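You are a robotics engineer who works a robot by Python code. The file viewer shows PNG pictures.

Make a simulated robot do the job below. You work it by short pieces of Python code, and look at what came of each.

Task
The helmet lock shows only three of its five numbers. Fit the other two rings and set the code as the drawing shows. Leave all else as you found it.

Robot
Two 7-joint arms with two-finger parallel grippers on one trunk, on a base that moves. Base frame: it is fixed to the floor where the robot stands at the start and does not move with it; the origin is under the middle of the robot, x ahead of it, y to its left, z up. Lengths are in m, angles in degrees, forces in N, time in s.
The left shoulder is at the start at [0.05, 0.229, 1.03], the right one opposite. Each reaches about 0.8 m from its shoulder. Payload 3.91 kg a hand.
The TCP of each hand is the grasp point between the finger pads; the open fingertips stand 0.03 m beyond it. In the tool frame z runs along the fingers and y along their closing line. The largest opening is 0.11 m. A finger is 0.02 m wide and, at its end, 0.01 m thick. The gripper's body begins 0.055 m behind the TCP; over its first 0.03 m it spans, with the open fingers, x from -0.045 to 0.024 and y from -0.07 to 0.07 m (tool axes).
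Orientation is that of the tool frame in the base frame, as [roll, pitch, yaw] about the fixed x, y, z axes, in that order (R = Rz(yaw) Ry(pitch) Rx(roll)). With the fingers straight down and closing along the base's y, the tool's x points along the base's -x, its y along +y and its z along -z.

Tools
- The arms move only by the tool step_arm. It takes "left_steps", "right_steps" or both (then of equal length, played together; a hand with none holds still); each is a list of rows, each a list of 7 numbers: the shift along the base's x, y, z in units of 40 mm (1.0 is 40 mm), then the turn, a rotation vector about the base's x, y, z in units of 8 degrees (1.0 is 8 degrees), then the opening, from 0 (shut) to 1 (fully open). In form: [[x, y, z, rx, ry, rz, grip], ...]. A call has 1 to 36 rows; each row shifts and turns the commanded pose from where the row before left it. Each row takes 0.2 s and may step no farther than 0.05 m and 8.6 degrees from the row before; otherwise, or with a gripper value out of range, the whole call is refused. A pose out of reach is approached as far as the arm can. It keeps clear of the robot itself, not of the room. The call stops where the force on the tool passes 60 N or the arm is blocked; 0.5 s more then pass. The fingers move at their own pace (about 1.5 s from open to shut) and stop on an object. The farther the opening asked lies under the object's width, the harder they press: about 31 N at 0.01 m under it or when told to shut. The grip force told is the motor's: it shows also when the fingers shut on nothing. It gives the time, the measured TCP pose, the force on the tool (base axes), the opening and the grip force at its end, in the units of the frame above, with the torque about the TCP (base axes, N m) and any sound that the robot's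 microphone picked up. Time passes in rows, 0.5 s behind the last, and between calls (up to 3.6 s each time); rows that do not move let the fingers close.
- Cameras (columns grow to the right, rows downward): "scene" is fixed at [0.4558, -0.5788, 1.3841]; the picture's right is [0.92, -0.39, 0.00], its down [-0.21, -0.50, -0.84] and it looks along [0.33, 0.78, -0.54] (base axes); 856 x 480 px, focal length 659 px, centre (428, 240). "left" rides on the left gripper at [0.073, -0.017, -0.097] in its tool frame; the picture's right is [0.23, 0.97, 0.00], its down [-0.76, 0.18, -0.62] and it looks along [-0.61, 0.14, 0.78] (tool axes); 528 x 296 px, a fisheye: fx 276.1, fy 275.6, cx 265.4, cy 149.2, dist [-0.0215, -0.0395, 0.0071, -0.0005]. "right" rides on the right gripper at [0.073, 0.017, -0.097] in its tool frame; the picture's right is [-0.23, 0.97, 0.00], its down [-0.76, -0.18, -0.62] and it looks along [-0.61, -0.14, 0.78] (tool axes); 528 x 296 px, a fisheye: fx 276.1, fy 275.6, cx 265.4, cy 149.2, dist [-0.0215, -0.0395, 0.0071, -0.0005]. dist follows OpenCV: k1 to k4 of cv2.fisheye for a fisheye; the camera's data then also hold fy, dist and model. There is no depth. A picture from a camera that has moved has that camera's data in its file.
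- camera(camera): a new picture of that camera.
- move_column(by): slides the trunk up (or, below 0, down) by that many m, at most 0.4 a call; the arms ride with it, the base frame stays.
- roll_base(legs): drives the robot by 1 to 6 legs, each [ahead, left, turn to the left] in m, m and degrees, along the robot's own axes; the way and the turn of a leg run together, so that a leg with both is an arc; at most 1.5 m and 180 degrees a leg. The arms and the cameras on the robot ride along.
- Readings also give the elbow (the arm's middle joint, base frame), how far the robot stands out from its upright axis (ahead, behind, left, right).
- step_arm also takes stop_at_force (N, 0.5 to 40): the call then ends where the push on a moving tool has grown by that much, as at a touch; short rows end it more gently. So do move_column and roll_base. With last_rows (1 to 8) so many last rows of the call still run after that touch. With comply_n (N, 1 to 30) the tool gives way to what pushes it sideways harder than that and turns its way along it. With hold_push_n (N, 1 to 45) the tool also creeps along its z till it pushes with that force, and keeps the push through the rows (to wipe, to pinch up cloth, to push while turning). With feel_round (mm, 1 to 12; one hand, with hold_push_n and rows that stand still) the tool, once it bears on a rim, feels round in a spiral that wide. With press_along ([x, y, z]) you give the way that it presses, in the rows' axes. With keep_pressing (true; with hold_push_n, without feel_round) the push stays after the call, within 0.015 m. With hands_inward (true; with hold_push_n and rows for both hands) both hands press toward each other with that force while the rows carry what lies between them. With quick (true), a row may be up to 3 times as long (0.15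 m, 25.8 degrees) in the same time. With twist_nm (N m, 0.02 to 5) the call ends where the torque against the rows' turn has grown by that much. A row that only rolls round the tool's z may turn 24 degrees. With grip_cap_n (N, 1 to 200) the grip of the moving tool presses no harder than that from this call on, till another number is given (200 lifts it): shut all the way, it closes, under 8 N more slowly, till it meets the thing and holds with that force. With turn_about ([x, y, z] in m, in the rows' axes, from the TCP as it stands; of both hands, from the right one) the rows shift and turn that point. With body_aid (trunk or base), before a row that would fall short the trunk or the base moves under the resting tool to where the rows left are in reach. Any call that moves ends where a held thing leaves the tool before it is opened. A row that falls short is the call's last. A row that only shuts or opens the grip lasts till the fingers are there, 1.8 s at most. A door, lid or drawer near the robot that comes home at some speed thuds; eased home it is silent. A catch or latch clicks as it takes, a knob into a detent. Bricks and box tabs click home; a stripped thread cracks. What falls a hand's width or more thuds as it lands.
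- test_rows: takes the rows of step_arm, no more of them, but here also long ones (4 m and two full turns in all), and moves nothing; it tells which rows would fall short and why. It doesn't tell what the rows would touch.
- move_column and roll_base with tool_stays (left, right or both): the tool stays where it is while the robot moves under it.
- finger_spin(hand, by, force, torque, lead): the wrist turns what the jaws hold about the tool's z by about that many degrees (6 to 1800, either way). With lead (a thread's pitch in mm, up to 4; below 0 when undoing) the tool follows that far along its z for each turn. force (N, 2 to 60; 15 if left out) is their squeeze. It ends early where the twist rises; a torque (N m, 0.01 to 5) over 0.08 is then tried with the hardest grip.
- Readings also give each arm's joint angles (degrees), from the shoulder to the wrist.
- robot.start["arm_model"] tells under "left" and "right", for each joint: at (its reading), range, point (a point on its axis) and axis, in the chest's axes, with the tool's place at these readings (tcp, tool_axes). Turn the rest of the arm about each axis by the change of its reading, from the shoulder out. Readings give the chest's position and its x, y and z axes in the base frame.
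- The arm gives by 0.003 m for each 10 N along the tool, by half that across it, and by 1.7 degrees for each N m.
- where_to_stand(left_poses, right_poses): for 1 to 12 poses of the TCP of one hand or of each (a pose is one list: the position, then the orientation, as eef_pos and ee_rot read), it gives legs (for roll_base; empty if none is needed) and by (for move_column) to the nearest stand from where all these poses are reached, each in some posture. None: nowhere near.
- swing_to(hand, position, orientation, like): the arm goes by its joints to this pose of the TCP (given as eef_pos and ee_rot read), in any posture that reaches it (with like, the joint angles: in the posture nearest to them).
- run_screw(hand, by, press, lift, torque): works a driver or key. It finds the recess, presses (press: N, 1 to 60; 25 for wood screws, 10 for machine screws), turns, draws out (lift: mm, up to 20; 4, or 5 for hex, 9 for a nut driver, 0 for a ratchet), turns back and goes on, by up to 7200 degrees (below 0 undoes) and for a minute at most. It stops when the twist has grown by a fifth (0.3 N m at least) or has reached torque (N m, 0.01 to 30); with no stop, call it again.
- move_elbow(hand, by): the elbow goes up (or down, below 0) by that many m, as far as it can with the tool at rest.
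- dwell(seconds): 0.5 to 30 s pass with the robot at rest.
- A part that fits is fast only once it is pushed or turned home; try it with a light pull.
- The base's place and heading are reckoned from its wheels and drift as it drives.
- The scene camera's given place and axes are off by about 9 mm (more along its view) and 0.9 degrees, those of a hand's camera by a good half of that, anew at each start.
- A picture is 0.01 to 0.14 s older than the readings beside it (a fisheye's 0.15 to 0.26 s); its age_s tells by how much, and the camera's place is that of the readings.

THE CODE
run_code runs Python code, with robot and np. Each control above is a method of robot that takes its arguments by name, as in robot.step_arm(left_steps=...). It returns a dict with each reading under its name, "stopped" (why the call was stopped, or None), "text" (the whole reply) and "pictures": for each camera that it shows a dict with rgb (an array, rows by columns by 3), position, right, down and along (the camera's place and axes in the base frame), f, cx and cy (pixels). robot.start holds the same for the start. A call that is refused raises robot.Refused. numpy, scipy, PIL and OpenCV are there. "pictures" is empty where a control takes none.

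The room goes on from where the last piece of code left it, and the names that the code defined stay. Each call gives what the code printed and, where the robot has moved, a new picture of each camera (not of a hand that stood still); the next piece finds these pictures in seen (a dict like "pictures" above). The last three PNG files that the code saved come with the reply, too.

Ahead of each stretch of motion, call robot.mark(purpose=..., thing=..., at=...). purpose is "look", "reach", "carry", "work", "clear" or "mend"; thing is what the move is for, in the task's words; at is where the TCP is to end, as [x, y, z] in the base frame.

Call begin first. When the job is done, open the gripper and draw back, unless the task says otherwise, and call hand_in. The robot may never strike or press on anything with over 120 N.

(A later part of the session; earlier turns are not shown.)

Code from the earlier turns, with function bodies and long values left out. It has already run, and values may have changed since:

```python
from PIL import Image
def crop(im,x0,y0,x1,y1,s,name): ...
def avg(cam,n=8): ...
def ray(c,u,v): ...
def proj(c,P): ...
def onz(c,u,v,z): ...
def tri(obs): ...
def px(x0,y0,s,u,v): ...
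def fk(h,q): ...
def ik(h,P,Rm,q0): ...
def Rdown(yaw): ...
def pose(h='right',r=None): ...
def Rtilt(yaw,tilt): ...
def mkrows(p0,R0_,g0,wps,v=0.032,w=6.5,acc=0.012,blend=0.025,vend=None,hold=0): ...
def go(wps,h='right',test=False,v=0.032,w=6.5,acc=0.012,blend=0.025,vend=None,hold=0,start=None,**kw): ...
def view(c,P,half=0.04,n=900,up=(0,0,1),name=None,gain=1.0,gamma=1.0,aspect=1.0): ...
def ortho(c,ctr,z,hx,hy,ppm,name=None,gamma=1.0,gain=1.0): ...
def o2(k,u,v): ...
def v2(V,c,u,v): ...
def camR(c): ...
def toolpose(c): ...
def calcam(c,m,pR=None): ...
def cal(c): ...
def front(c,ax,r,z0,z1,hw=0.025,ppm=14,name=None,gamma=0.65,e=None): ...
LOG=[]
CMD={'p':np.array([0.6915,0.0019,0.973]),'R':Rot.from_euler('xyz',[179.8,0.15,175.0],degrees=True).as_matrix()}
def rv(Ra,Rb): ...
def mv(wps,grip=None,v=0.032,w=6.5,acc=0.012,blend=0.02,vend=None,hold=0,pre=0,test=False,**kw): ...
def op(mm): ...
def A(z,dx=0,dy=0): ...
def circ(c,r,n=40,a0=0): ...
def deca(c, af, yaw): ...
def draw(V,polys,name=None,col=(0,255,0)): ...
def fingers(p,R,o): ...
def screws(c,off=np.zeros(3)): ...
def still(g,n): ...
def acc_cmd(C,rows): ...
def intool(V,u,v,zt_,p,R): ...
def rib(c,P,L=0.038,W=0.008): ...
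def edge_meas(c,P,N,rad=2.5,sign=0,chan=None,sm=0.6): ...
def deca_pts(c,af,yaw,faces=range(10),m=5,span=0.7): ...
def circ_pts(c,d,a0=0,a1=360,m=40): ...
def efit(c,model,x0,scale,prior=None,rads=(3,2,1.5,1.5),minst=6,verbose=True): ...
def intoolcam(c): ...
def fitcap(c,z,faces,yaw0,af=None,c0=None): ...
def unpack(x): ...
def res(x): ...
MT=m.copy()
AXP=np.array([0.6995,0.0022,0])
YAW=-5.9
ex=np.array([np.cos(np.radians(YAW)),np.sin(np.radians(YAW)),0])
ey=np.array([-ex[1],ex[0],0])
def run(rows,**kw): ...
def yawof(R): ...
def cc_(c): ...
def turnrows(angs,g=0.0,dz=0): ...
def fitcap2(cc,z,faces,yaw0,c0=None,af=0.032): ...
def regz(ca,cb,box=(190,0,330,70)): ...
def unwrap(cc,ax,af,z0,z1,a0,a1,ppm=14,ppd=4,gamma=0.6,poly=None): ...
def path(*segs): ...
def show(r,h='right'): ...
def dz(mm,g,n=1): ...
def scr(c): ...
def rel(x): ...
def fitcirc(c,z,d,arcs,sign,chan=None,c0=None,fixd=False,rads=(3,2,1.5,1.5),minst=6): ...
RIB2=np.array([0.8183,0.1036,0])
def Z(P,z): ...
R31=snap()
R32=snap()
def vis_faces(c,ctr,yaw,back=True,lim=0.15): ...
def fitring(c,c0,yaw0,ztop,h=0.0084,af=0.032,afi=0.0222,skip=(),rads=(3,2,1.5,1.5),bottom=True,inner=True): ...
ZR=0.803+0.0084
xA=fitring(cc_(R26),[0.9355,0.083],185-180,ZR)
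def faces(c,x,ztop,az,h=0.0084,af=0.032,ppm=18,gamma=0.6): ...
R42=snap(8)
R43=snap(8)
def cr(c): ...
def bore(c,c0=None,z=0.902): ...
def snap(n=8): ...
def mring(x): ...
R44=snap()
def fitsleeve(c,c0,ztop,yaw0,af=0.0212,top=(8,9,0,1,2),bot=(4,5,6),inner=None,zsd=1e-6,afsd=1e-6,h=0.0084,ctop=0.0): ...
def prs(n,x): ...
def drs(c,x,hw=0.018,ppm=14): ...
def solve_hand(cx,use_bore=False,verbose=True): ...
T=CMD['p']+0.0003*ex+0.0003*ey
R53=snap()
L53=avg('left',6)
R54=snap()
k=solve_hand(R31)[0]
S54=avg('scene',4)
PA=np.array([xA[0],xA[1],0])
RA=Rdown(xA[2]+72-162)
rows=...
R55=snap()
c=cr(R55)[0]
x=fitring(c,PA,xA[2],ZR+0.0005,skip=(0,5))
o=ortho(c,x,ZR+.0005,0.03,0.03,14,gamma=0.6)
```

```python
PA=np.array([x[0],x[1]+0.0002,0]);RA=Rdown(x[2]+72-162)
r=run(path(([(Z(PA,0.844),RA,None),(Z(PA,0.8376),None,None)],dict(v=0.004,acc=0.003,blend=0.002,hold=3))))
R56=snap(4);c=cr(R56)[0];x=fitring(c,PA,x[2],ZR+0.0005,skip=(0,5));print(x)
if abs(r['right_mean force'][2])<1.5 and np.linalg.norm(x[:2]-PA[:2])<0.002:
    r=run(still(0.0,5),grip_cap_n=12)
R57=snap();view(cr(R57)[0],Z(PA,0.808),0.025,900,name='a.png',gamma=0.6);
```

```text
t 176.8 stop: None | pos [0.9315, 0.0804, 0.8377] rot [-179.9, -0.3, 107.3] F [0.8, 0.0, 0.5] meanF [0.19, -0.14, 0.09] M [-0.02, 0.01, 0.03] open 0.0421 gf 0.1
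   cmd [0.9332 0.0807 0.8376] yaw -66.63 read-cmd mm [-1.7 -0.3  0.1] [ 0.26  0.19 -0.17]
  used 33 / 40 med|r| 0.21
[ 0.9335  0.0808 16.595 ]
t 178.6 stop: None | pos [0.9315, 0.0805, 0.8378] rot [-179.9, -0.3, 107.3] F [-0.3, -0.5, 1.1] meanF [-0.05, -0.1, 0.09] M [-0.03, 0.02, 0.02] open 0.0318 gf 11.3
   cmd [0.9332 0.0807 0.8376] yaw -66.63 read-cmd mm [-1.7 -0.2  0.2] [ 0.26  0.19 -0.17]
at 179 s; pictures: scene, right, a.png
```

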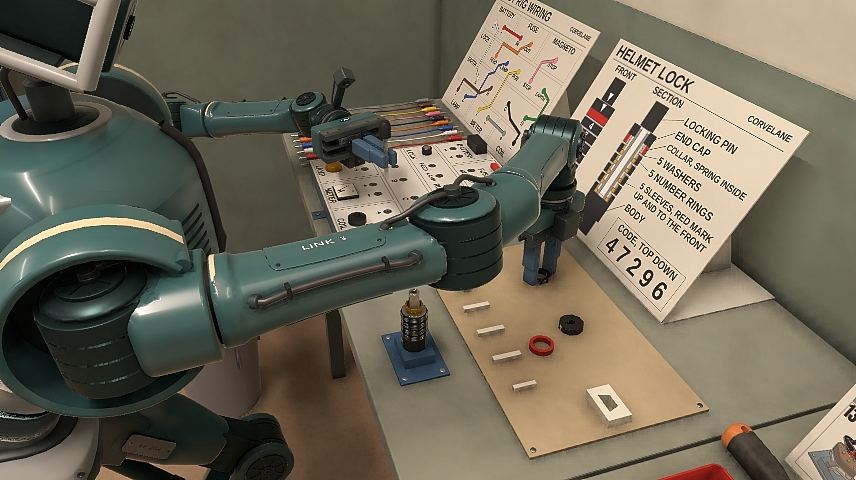

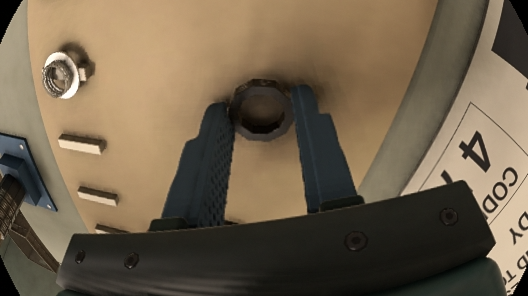

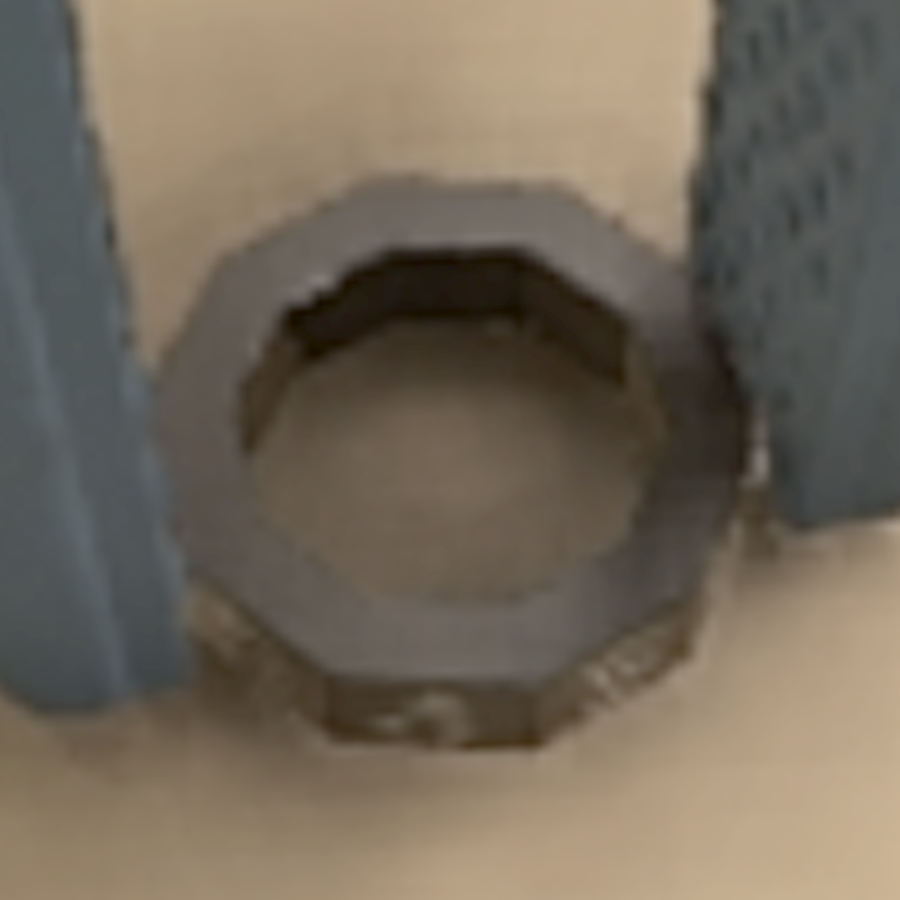

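```python
RF=Rdown(YAW+21.0)
robot.mark(purpose='carry',thing='number ring 4',at=list(A(0.909)))
rows=path(([(Z(PA,0.885),None,None),(Z(AXP+0.55*(PA-AXP),0.94),Rdown(-35),None),(A(0.962),RF,None),(A(0.945),None,None)],dict(vend=0.008,blend=0.025,acc=0.008,w=8)),
          ([(A(0.9205),None,None)],dict(v=0.008,acc=0.008,vend=0.003,hold=2)))
print(len(rows));r=run(rows)
R58=snap();c,pR=solve_hand(R58);print('bore',rel(bore(c)))
def heldring(c,zt_):
    def mring(x): return [(*deca_pts([x[0],x[1],zt_],0.032,x[2],[1,2,8,9],m=6,span=0.6),1,None),(*deca_pts([x[0],x[1],zt_],0.0225,x[2],[4,5,6],m=6),-1,None)]
    return efit(c,mring,[AXP[0],AXP[1],YAW+2.4],[1e-3,1e-3,1],prior=[.01,.01,10],minst=3)
zt_=pR[0][2]-0.0258;x=heldring(c,zt_);print(rel(x),x[2]-YAW)
for cx in (R43,R44):
    k,pr=solve_hand(cx);xx=heldring(k,pr[0][2]-0.0258);print('ref',rel(xx),xx[2]-YAW)
draw(ortho(c,AXP,zt_,0.021,0.021,22,gamma=0.55),[deca([x[0],x[1],zt_],0.032,x[2]),deca([x[0],x[1],zt_],0.0225,x[2])],'b.png')
view(c,A(0.89),0.028,1000,name='a.png',gamma=0.7);
```

```text
24
t 183.5 stop: None | pos [0.6983, 0.0017, 0.9209] rot [-179.8, -0.3, -164.9] F [0.5, -1.2, 0.2] meanF [-0.4, 0.22, 0.29] M [-0.02, -0.01, 0.0] open 0.0318 gf 11.0
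   cmd [0.6995 0.0022 0.9205] yaw 21.0 read-cmd mm [-1.2 -0.5  0.4] [-0.27  0.24  0.  ]
  hand-cmd mm [-0.14 -0.7  -0.22] rot [ 0.01  0.   -0.06] 3
bore [-0.7389  0.0965]
  used 23 / 42 med|r| 0.1
[-0.156  -0.7334] 2.705696948369955
  hand-cmd mm [-0.16  0.08 -1.57] rot [ 0.03 -0.   -0.07] 3
  used 24 / 42 med|r| 0.21
ref [0.3713 0.1964] 3.147727854698921
  hand-cmd mm [ 0.25  0.28 -0.94] rot [ 0.02  0.   -0.02] 3
  used 34 / 42 med|r| 0.3
ref [1.153  0.2057] 0.9031919112089071
at 184 s; pictures: scene, right, b.png, a.png
```

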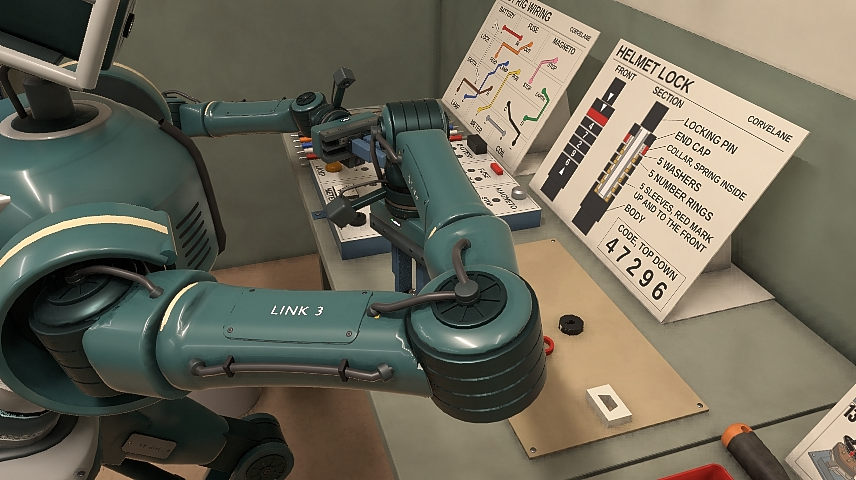

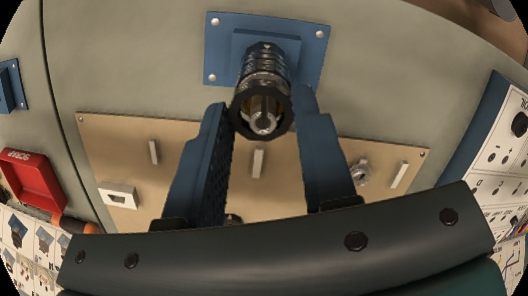

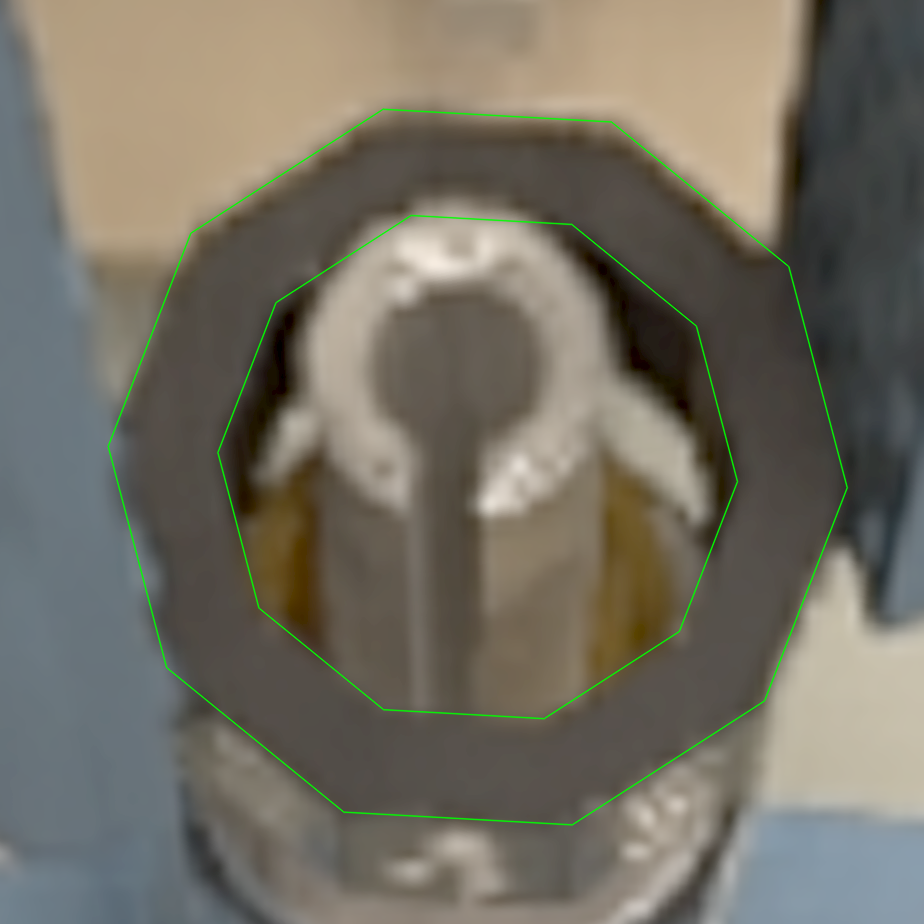

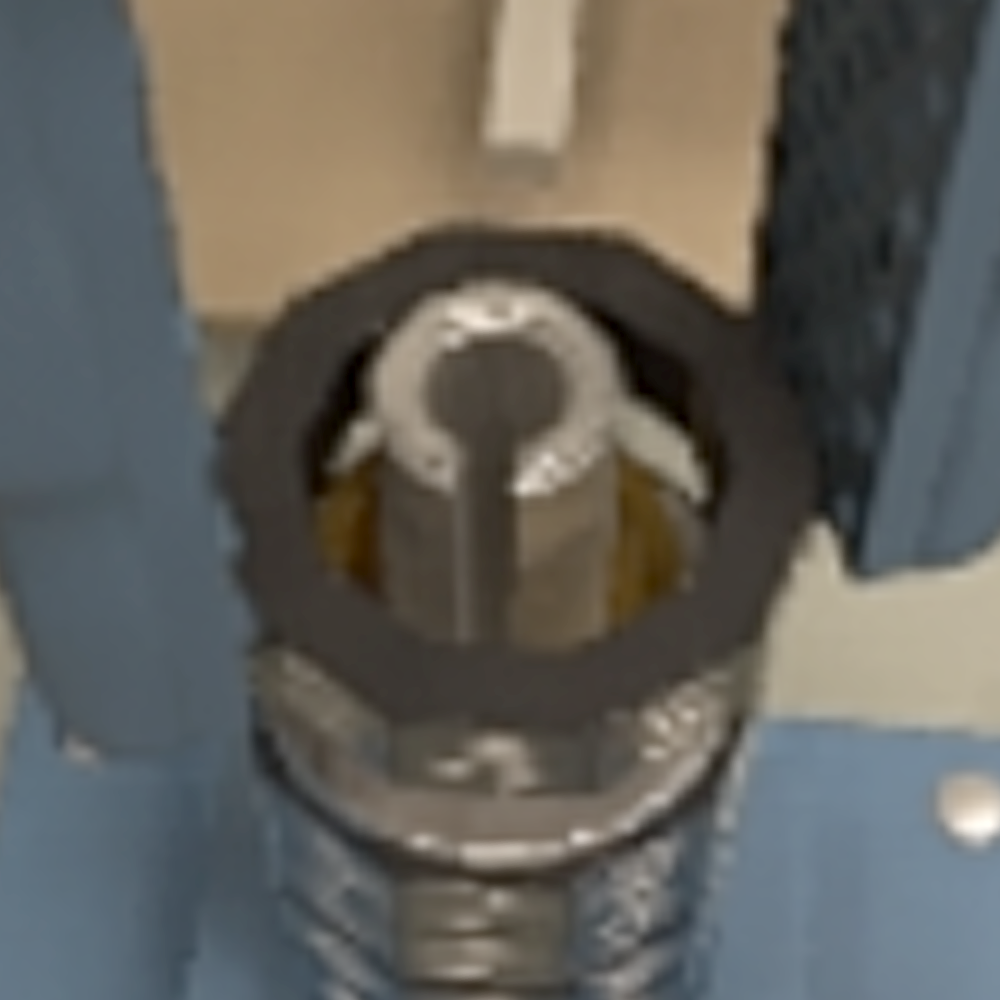

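```python
def inhand(cx,top=(8,9,0,1),bot=(),inn=(),minst=5):
    c=calcam(cx,MT,(np.zeros(3),Rdown(18)))
    def m(x):
        M=[(*deca_pts([x[0],x[1],x[3]],0.032,x[2],top,m=7,span=0.7),1,None)]
        if bot: M.append((*deca_pts([x[0],x[1],x[3]-0.0084],0.032,x[2],bot,m=7,span=0.7),1,None))
        if inn: M.append((*deca_pts([x[0],x[1],x[3]],0.0225,x[2],inn,m=6),-1,None))
        return M
    x=efit(c,m,[0,0,0,-0.026],[1e-3,1e-3,1,1e-3],prior=[.01,.01,10,.005],minst=minst);return x*[1000,1000,1,1000]
for n,cx in (('B',R42),('A',R57)): print(n,inhand(cx,top=(9,0,1,2),bot=(5,6),inn=(4,5,6)))
for n,cx in (('B',R43),('A',R58)): print(n,inhand(cx,top=(9,1,2),inn=(4,5,6),minst=3))
c0=lambda cx: calcam(cx,MT,(np.zeros(3),Rdown(18)))
Image.fromarray(np.hstack([ortho(c0(cx),[0,0],-0.026,0.02,0.02,18,gamma=0.55)['rgb'] for cx in (R42,R57)])).save('a.png')
```

```text
used 42 / 60 med|r| 0.12
B [  0.0784   0.1614   1.2994 -24.7396]
  used 41 / 60 med|r| 0.11
A [ -0.4274  -0.009   -1.616  -24.8812]
  used 27 / 39 med|r| 0.09
B [ -0.0785   0.1354   0.0276 -24.6306]
  used 25 / 39 med|r| 0.1
A [ -0.4927   0.0556  -1.0327 -25.0522]
at 184 s; pictures: a.png
```

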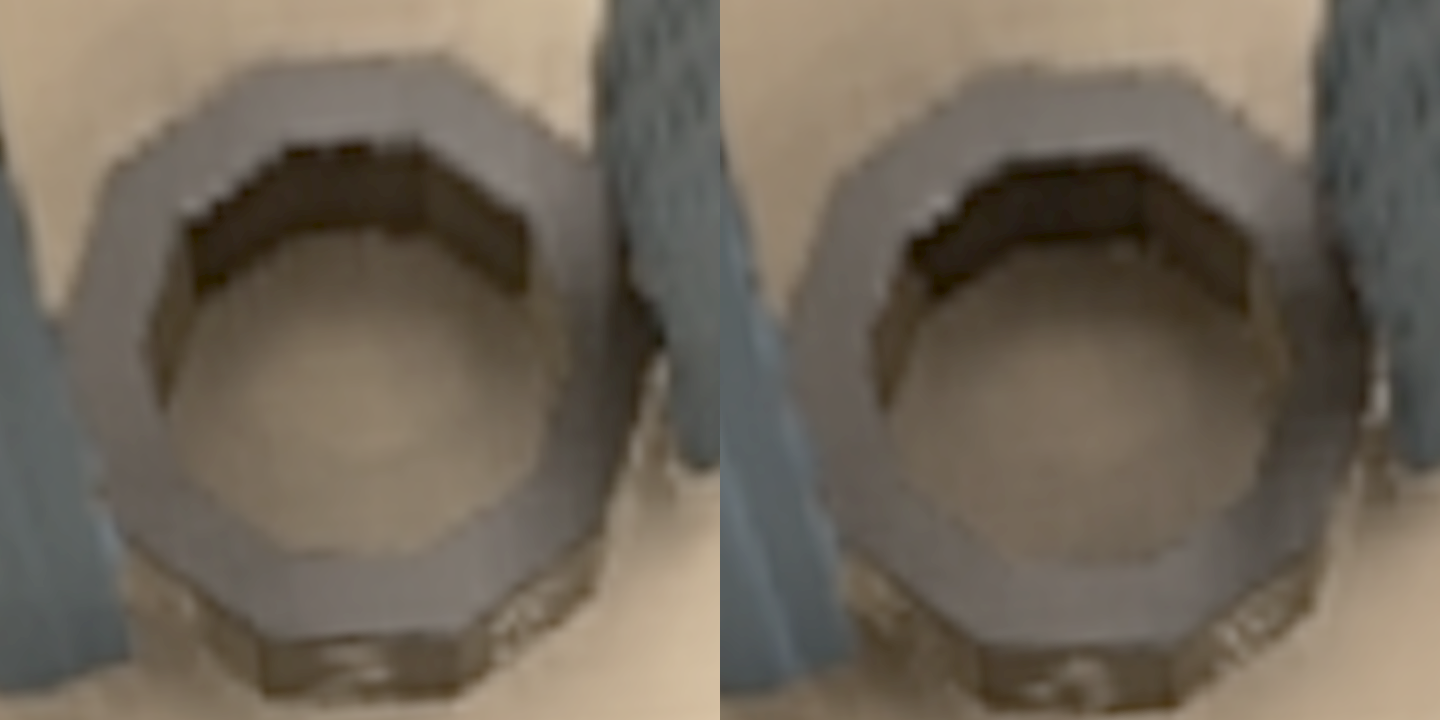

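```python
T=CMD['p']+0.0008*ex+0.0009*ey
rows=path(([(Z(T,0.9198),None,None)],dict(v=0.002,acc=0.002)),dz(-11.6,0.0,10)+still(0.0,3))
r=run(rows,stop_at_force=4)
R59=snap();L59=avg('left',6);c,pR=solve_hand(R59);print(pR[0])
view(c,A(0.884),0.028,1000,name='a.png',gamma=0.7);crop(L59['rgb'],300,60,380,160,9,'b.png')
```

```text
t 185.1 stop: stopped in row 6 (right hand): the force on the tool changed by as much as was asked; the commanded pose now lies on the row's line, as far along as the tool got | pos [0.7, 0.0019, 0.9168] rot [-179.8, -0.3, -164.9] F [0.2, -0.5, -0.4] meanF None M [0.0, -0.02, -0.03] open 0.0318 gf 11.1
    stopped in row 6 (right hand): the force on the tool changed by as much as was asked; the commanded pose now lies on the row's line, as far along as the tool got
   cmd [0.7004 0.003  0.9082] yaw 21.0 read-cmd mm [-0.4 -1.1  8.6] [-0.27  0.24  0.  ]
Traceback (most recent call last):
  File "code82", line 5, in <module>
    R59=snap();L59=avg('left',6);c,pR=solve_hand(R59);print(pR[0])
                                      ~~~~~~~~~~^^^^^
  File "code71", line 9, in solve_hand
    x=least_squares(f,np.zeros(6),x_scale=1e-3).x
      ~~~~~~~~~~~~~^^^^^^^^^^^^^^^^^^^^^^^^^^^^
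  File "code71", line 8, in f
    return np.r_[np.concatenate([(proj(c,P)-uv)/s for P,uv,s in pts]),x[:3]/0.0015,x[3:]/np.radians(0.1)]
                 ~~~~~~~~~~~~~~^^^^^^^^^^^^^^^^^^^^^^^^^^^^^^^^^^^^^^
ValueError: need at least one array to concatenate
at 185 s; pictures: scene, right
```

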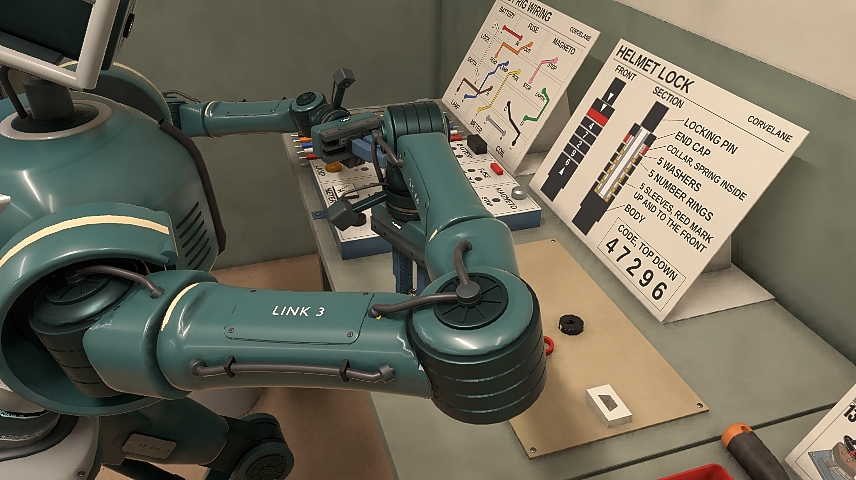

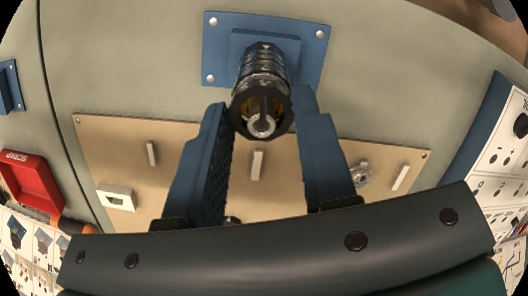

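```python
CMD['p'][2]=0.9172
R59=snap();L59=avg('left',6);c,pR=solve_hand(R59);print(pR[0],rel(pR[0]),'bore',rel(bore(c)))
print(inhand(R59,top=(9,1,2),inn=(4,5,6),minst=3))
zb=pR[0][2]-0.025-0.0084
o=ortho(c,AXP,zb,0.018,0.018,28,gamma=0.55)
xr=pR[0]-0.00045*ex
draw(o,[deca(Z(xr,zb),0.0225,YAW+3)],'b.png')
view(c,A(0.884),0.028,1000,name='a.png',gamma=0.6);
```

```text
hand-cmd mm [ 0.19 -0.85 -1.14] rot [ 0.03  0.01 -0.12] 3
[0.7006 0.0022 0.9161] [1.0798 0.0779] bore [-0.8364  0.0508]
  used 24 / 39 med|r| 0.1
[ -0.5766   0.0225  -0.9699 -24.9806]
at 185 s; pictures: b.png, a.png
```

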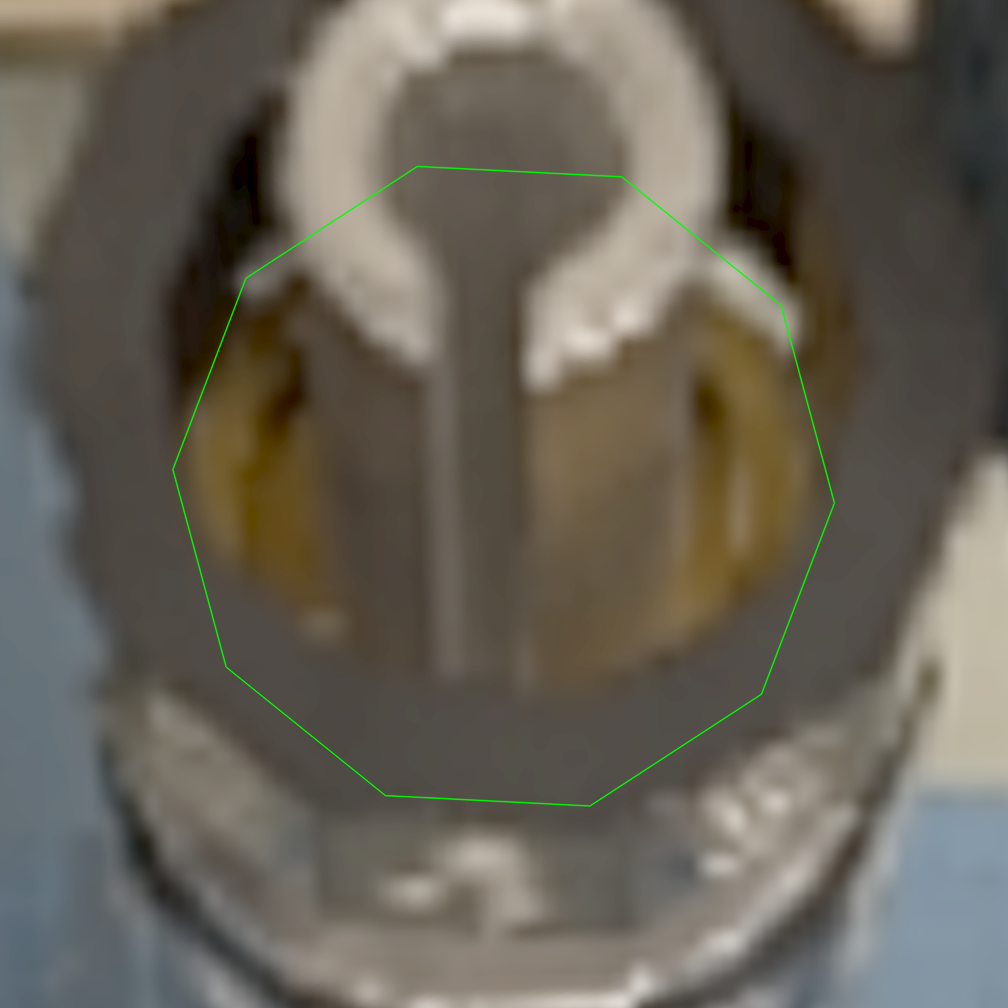

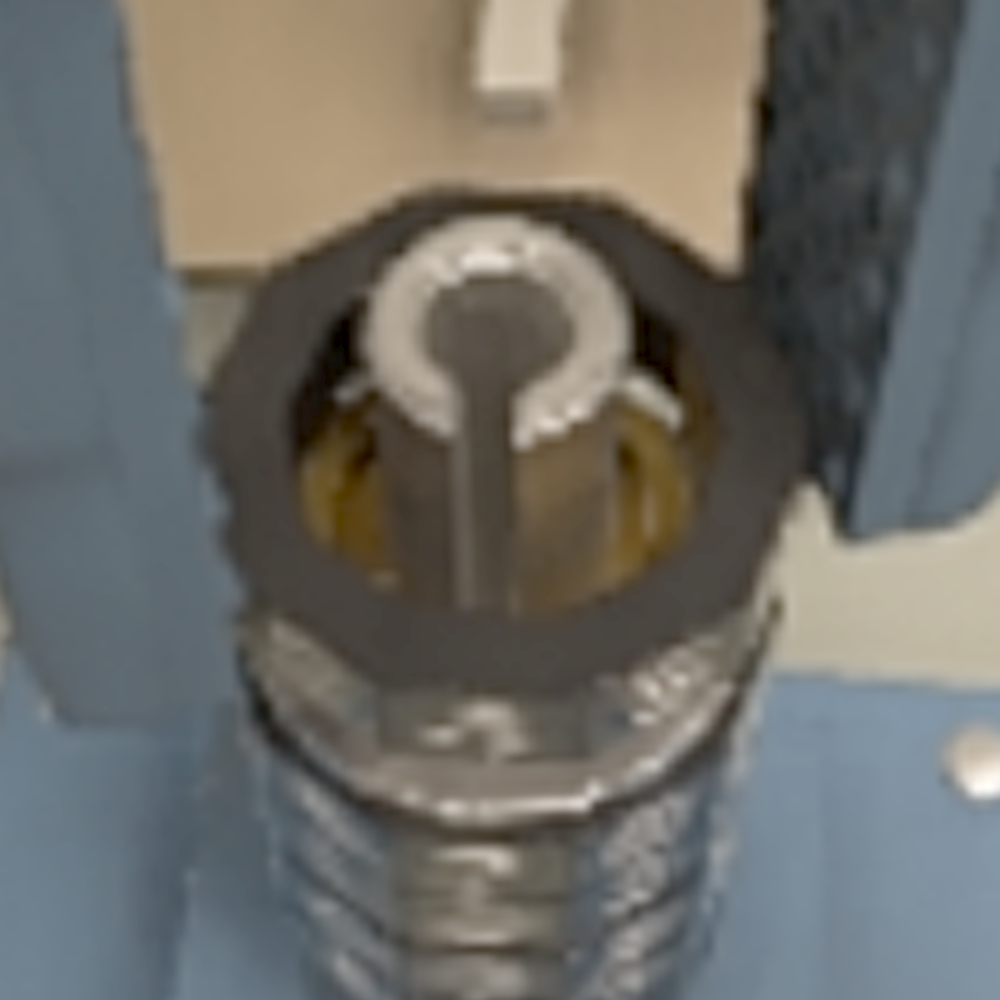

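```python
T=CMD['p']-0.00065*ex+0.0004*ey
rows=path(([(Z(T,0.9175),None,None)],dict(v=0.002,acc=0.002,hold=1)),dz(-2.4,0.0,3)+dz(-7,0.0,6)+still(0.0,3))
r=run(rows,stop_at_force=5)
if r['stopped']: CMD['p'][2]=pose()[0][2]+0.0006
R60=snap();L60=avg('left',6);c,pR=solve_hand(R60);print(pR[0],rel(pR[0]))
view(c,A(0.884),0.028,1000,name='a.png',gamma=0.7);crop(L60['rgb'],300,60,380,160,9,'b.png')
```

```text
t 188.1 stop: None | pos [0.6993, 0.0027, 0.9082] rot [-179.8, -0.2, -164.9] F [0.0, -0.2, 2.6] meanF [0.16, -0.29, 2.3] M [-0.03, -0.03, -0.03] open 0.0318 gf 12.1
   cmd [0.6998 0.0035 0.9081] yaw 21.0 read-cmd mm [-0.5 -0.8  0.1] [-0.25  0.14  0.  ]
  hand-cmd mm [ 0.11 -0.5  -0.23] rot [ 0.03  0.02 -0.04] 3
[0.6999 0.003  0.9079] [0.3139 0.8106]
at 188 s; pictures: scene, right, left, a.png, b.png
```

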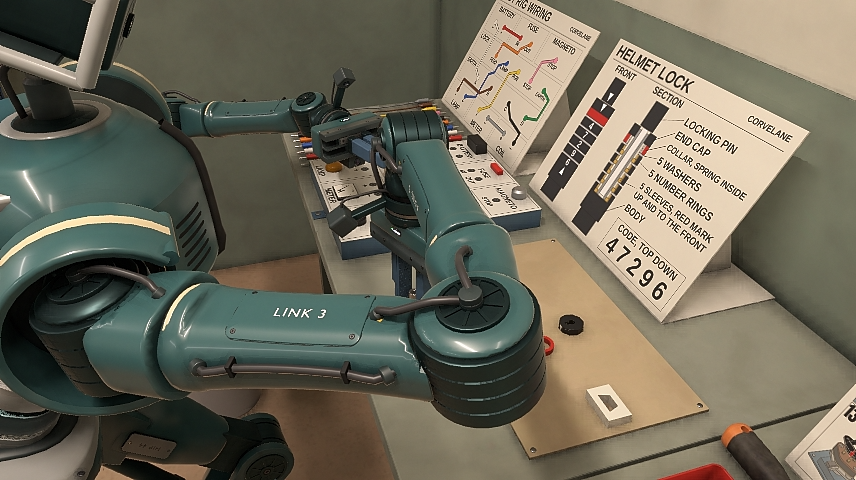

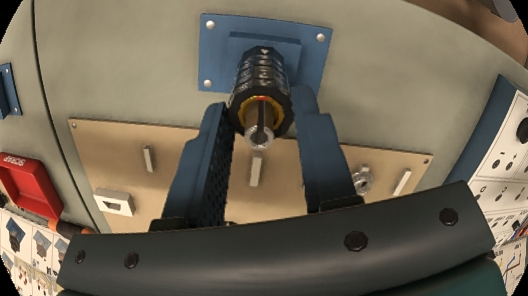

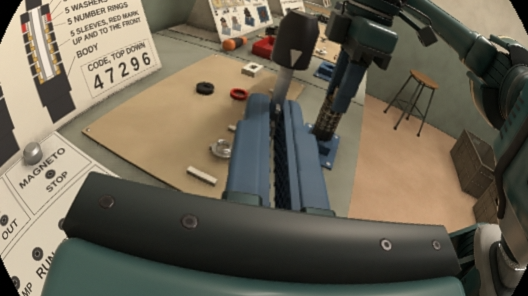

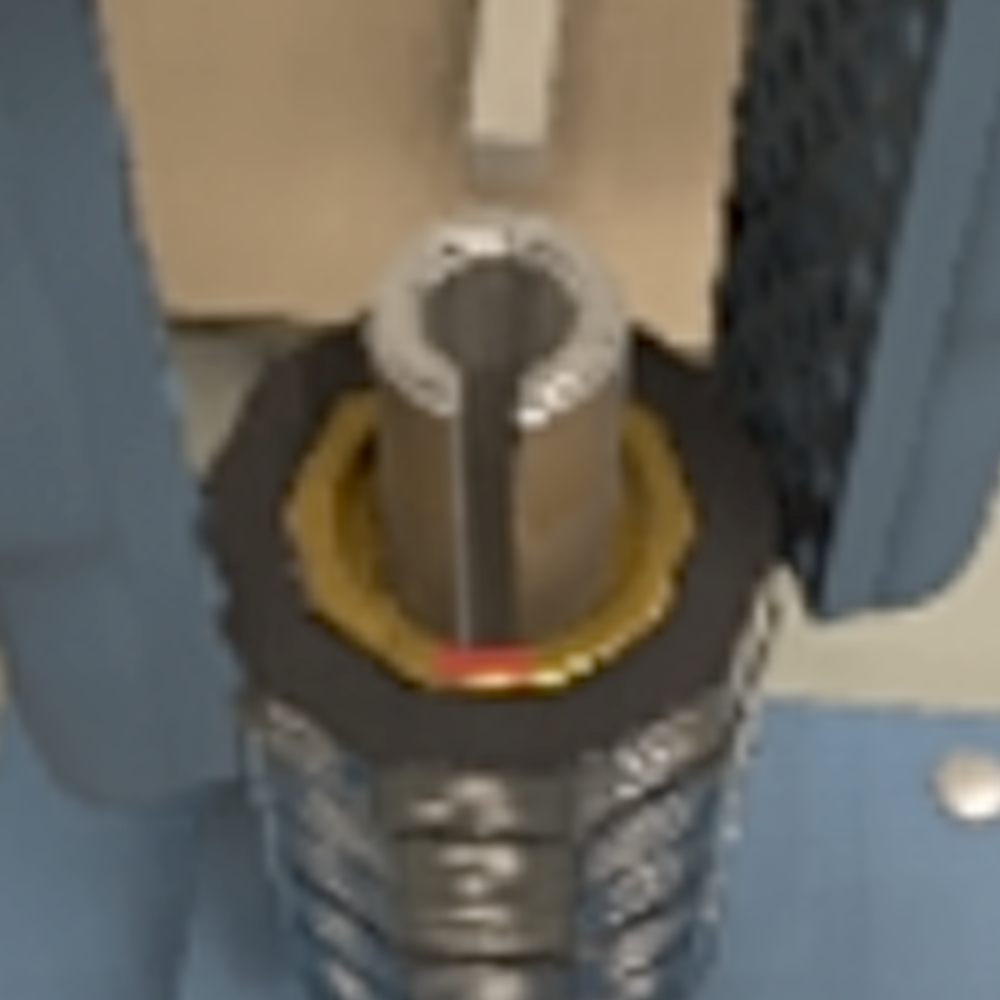

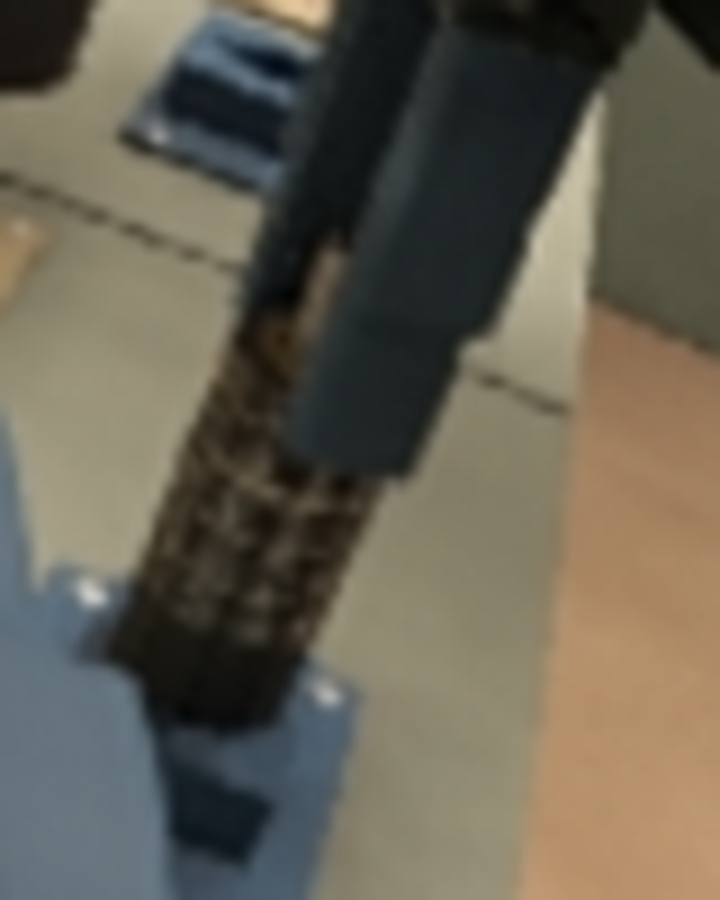

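```python
cs=avg('scene',4);Image.fromarray(cs['rgb']).resize((1712,960),Image.LANCZOS).save('s.png')
c=snap(4);Image.fromarray(c['rgb']).resize((1584,888),Image.LANCZOS).save('r.png')
cl=avg('left',4);Image.fromarray(cl['rgb']).resize((1584,888),Image.LANCZOS).save('l.png')
```

```text
at 188 s; pictures: s.png, r.png, l.png
```

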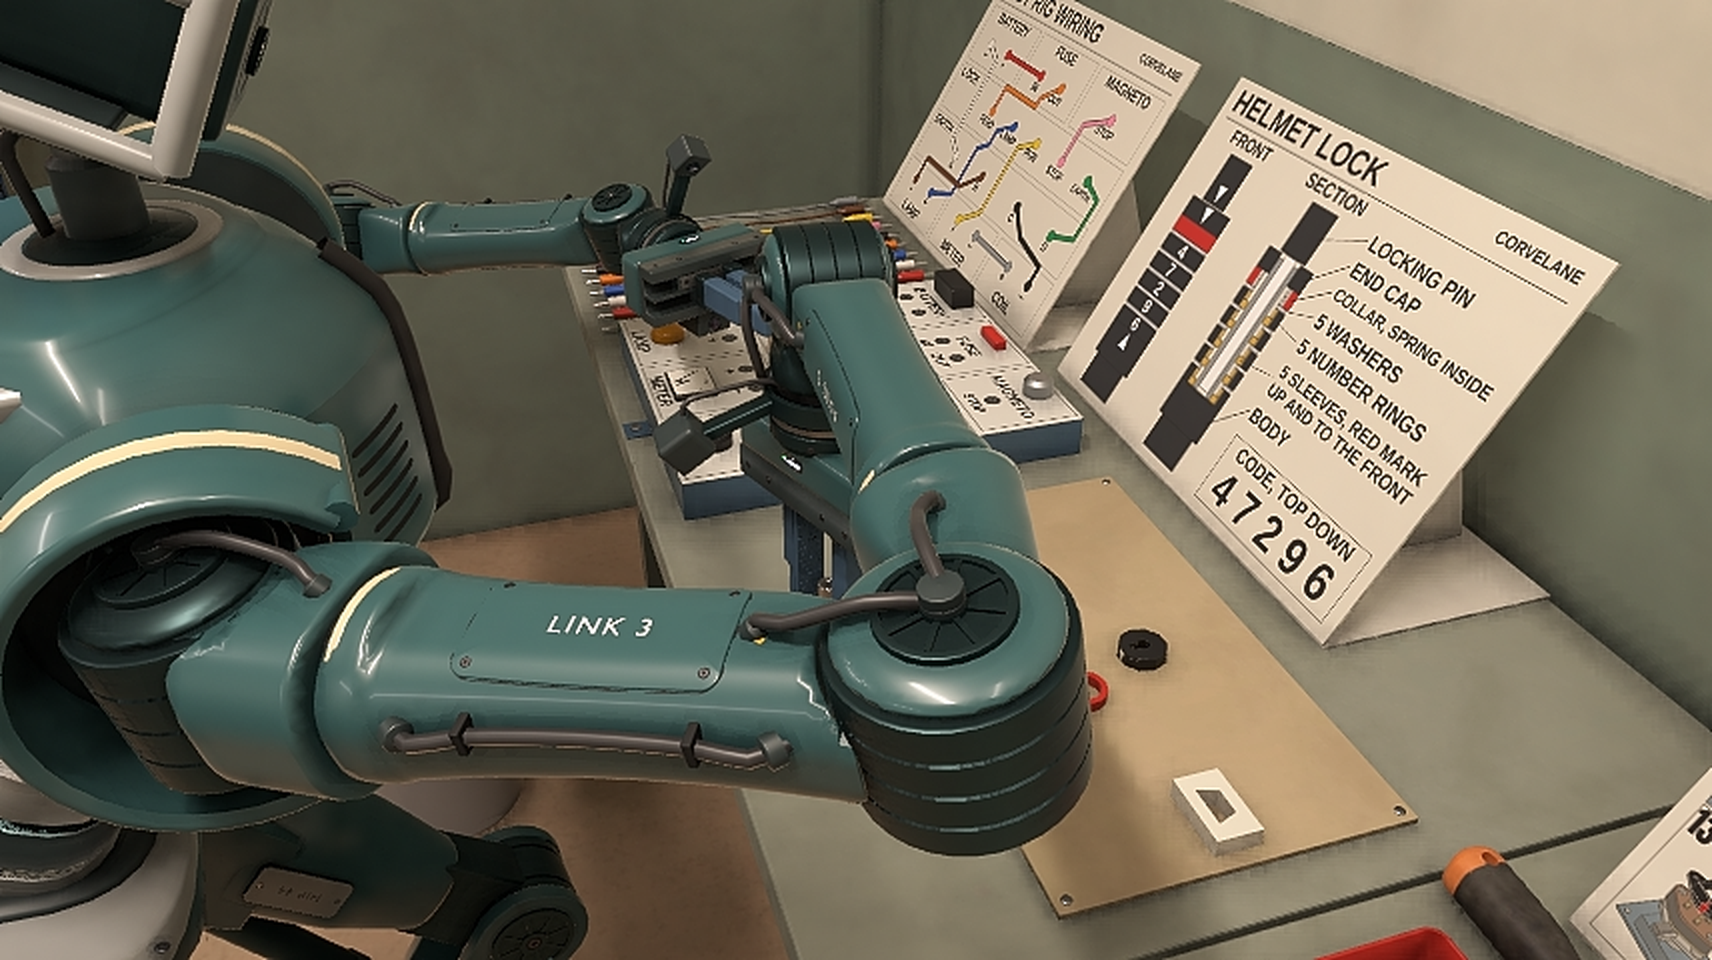

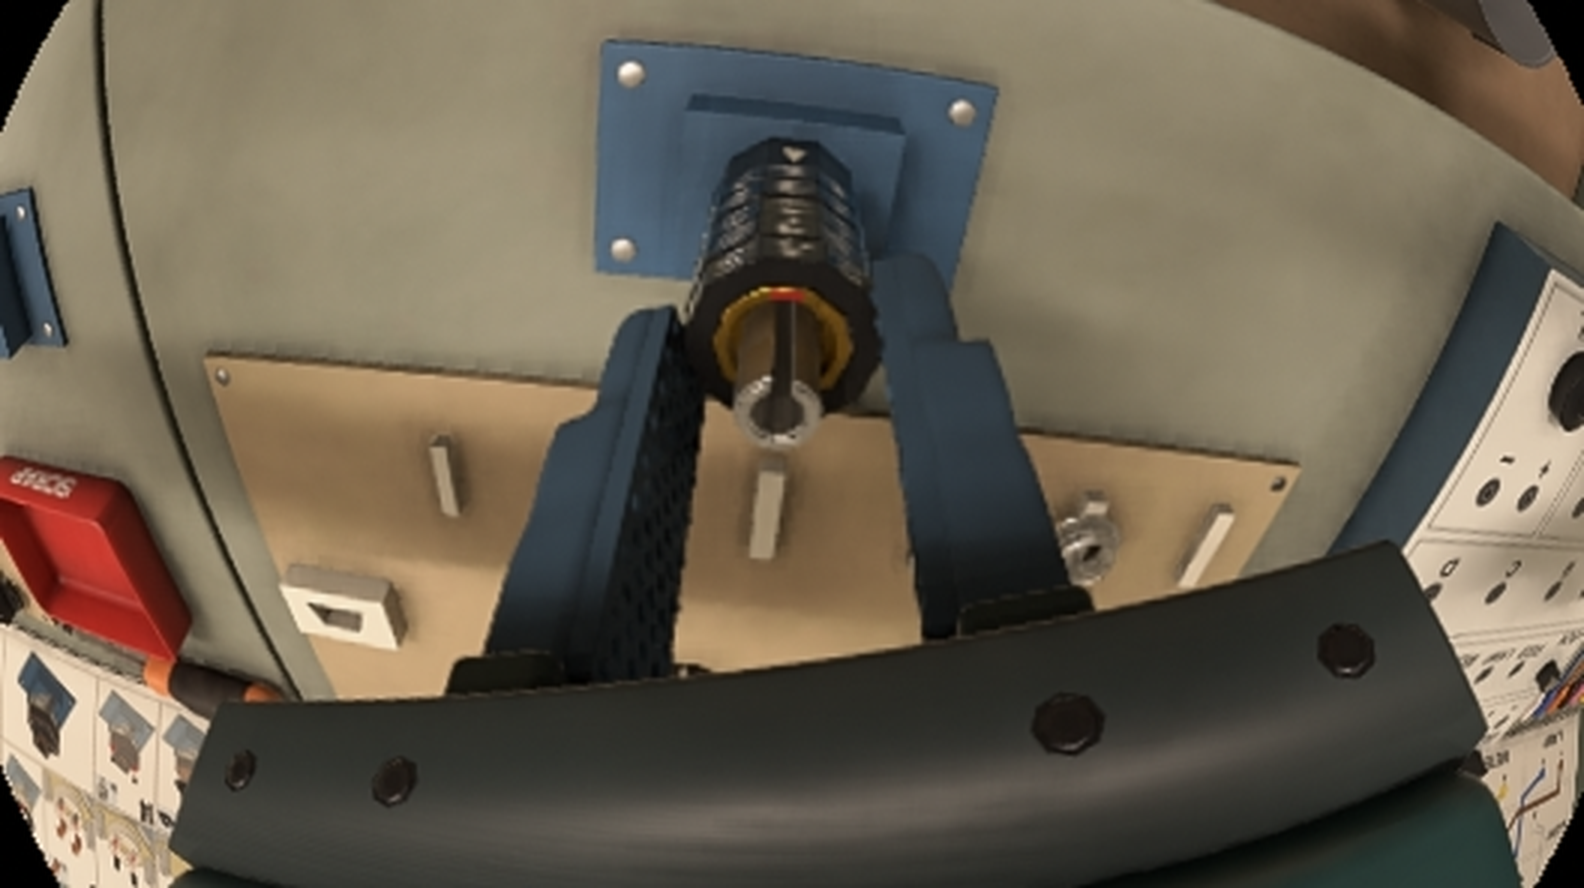

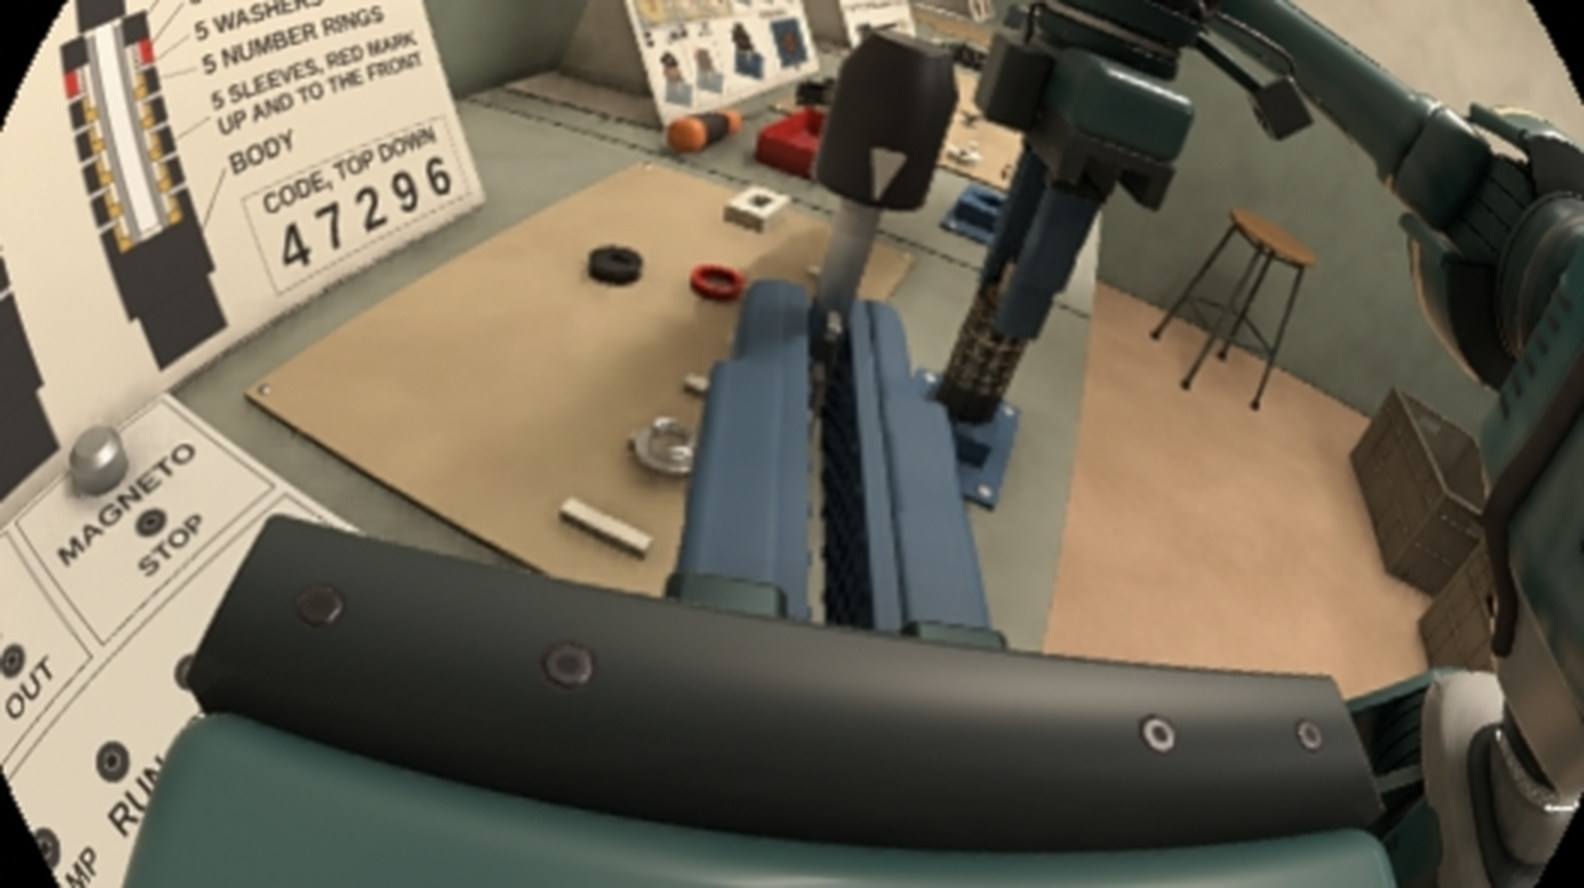

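```python
c=snap(8);cc,pR=solve_hand(c)
o=ortho(cc,RIB2,0.8115,0.03,0.03,14)
draw(o,[circ(Z(RIB2,0.8115),0.015)],'o.png')
V=view(cc,Z(RIB2,0.812),0.03,800,name='v.png',up=(-1,0,0))
print([ (i,l[0].round(4).tolist(),round(yawof(l[1])-YAW,1),l[4]) for i,l in enumerate(LOG) if np.linalg.norm((l[0]-RIB2)[:2])<0.01])
```

```text
hand-cmd mm [ 0.12 -0.5  -0.25] rot [ 0.03  0.02 -0.04] 3
[(24, [0.8183, 0.1036, 0.8385], np.float64(0.0), None)]
at 188 s; pictures: o.png, v.png
```

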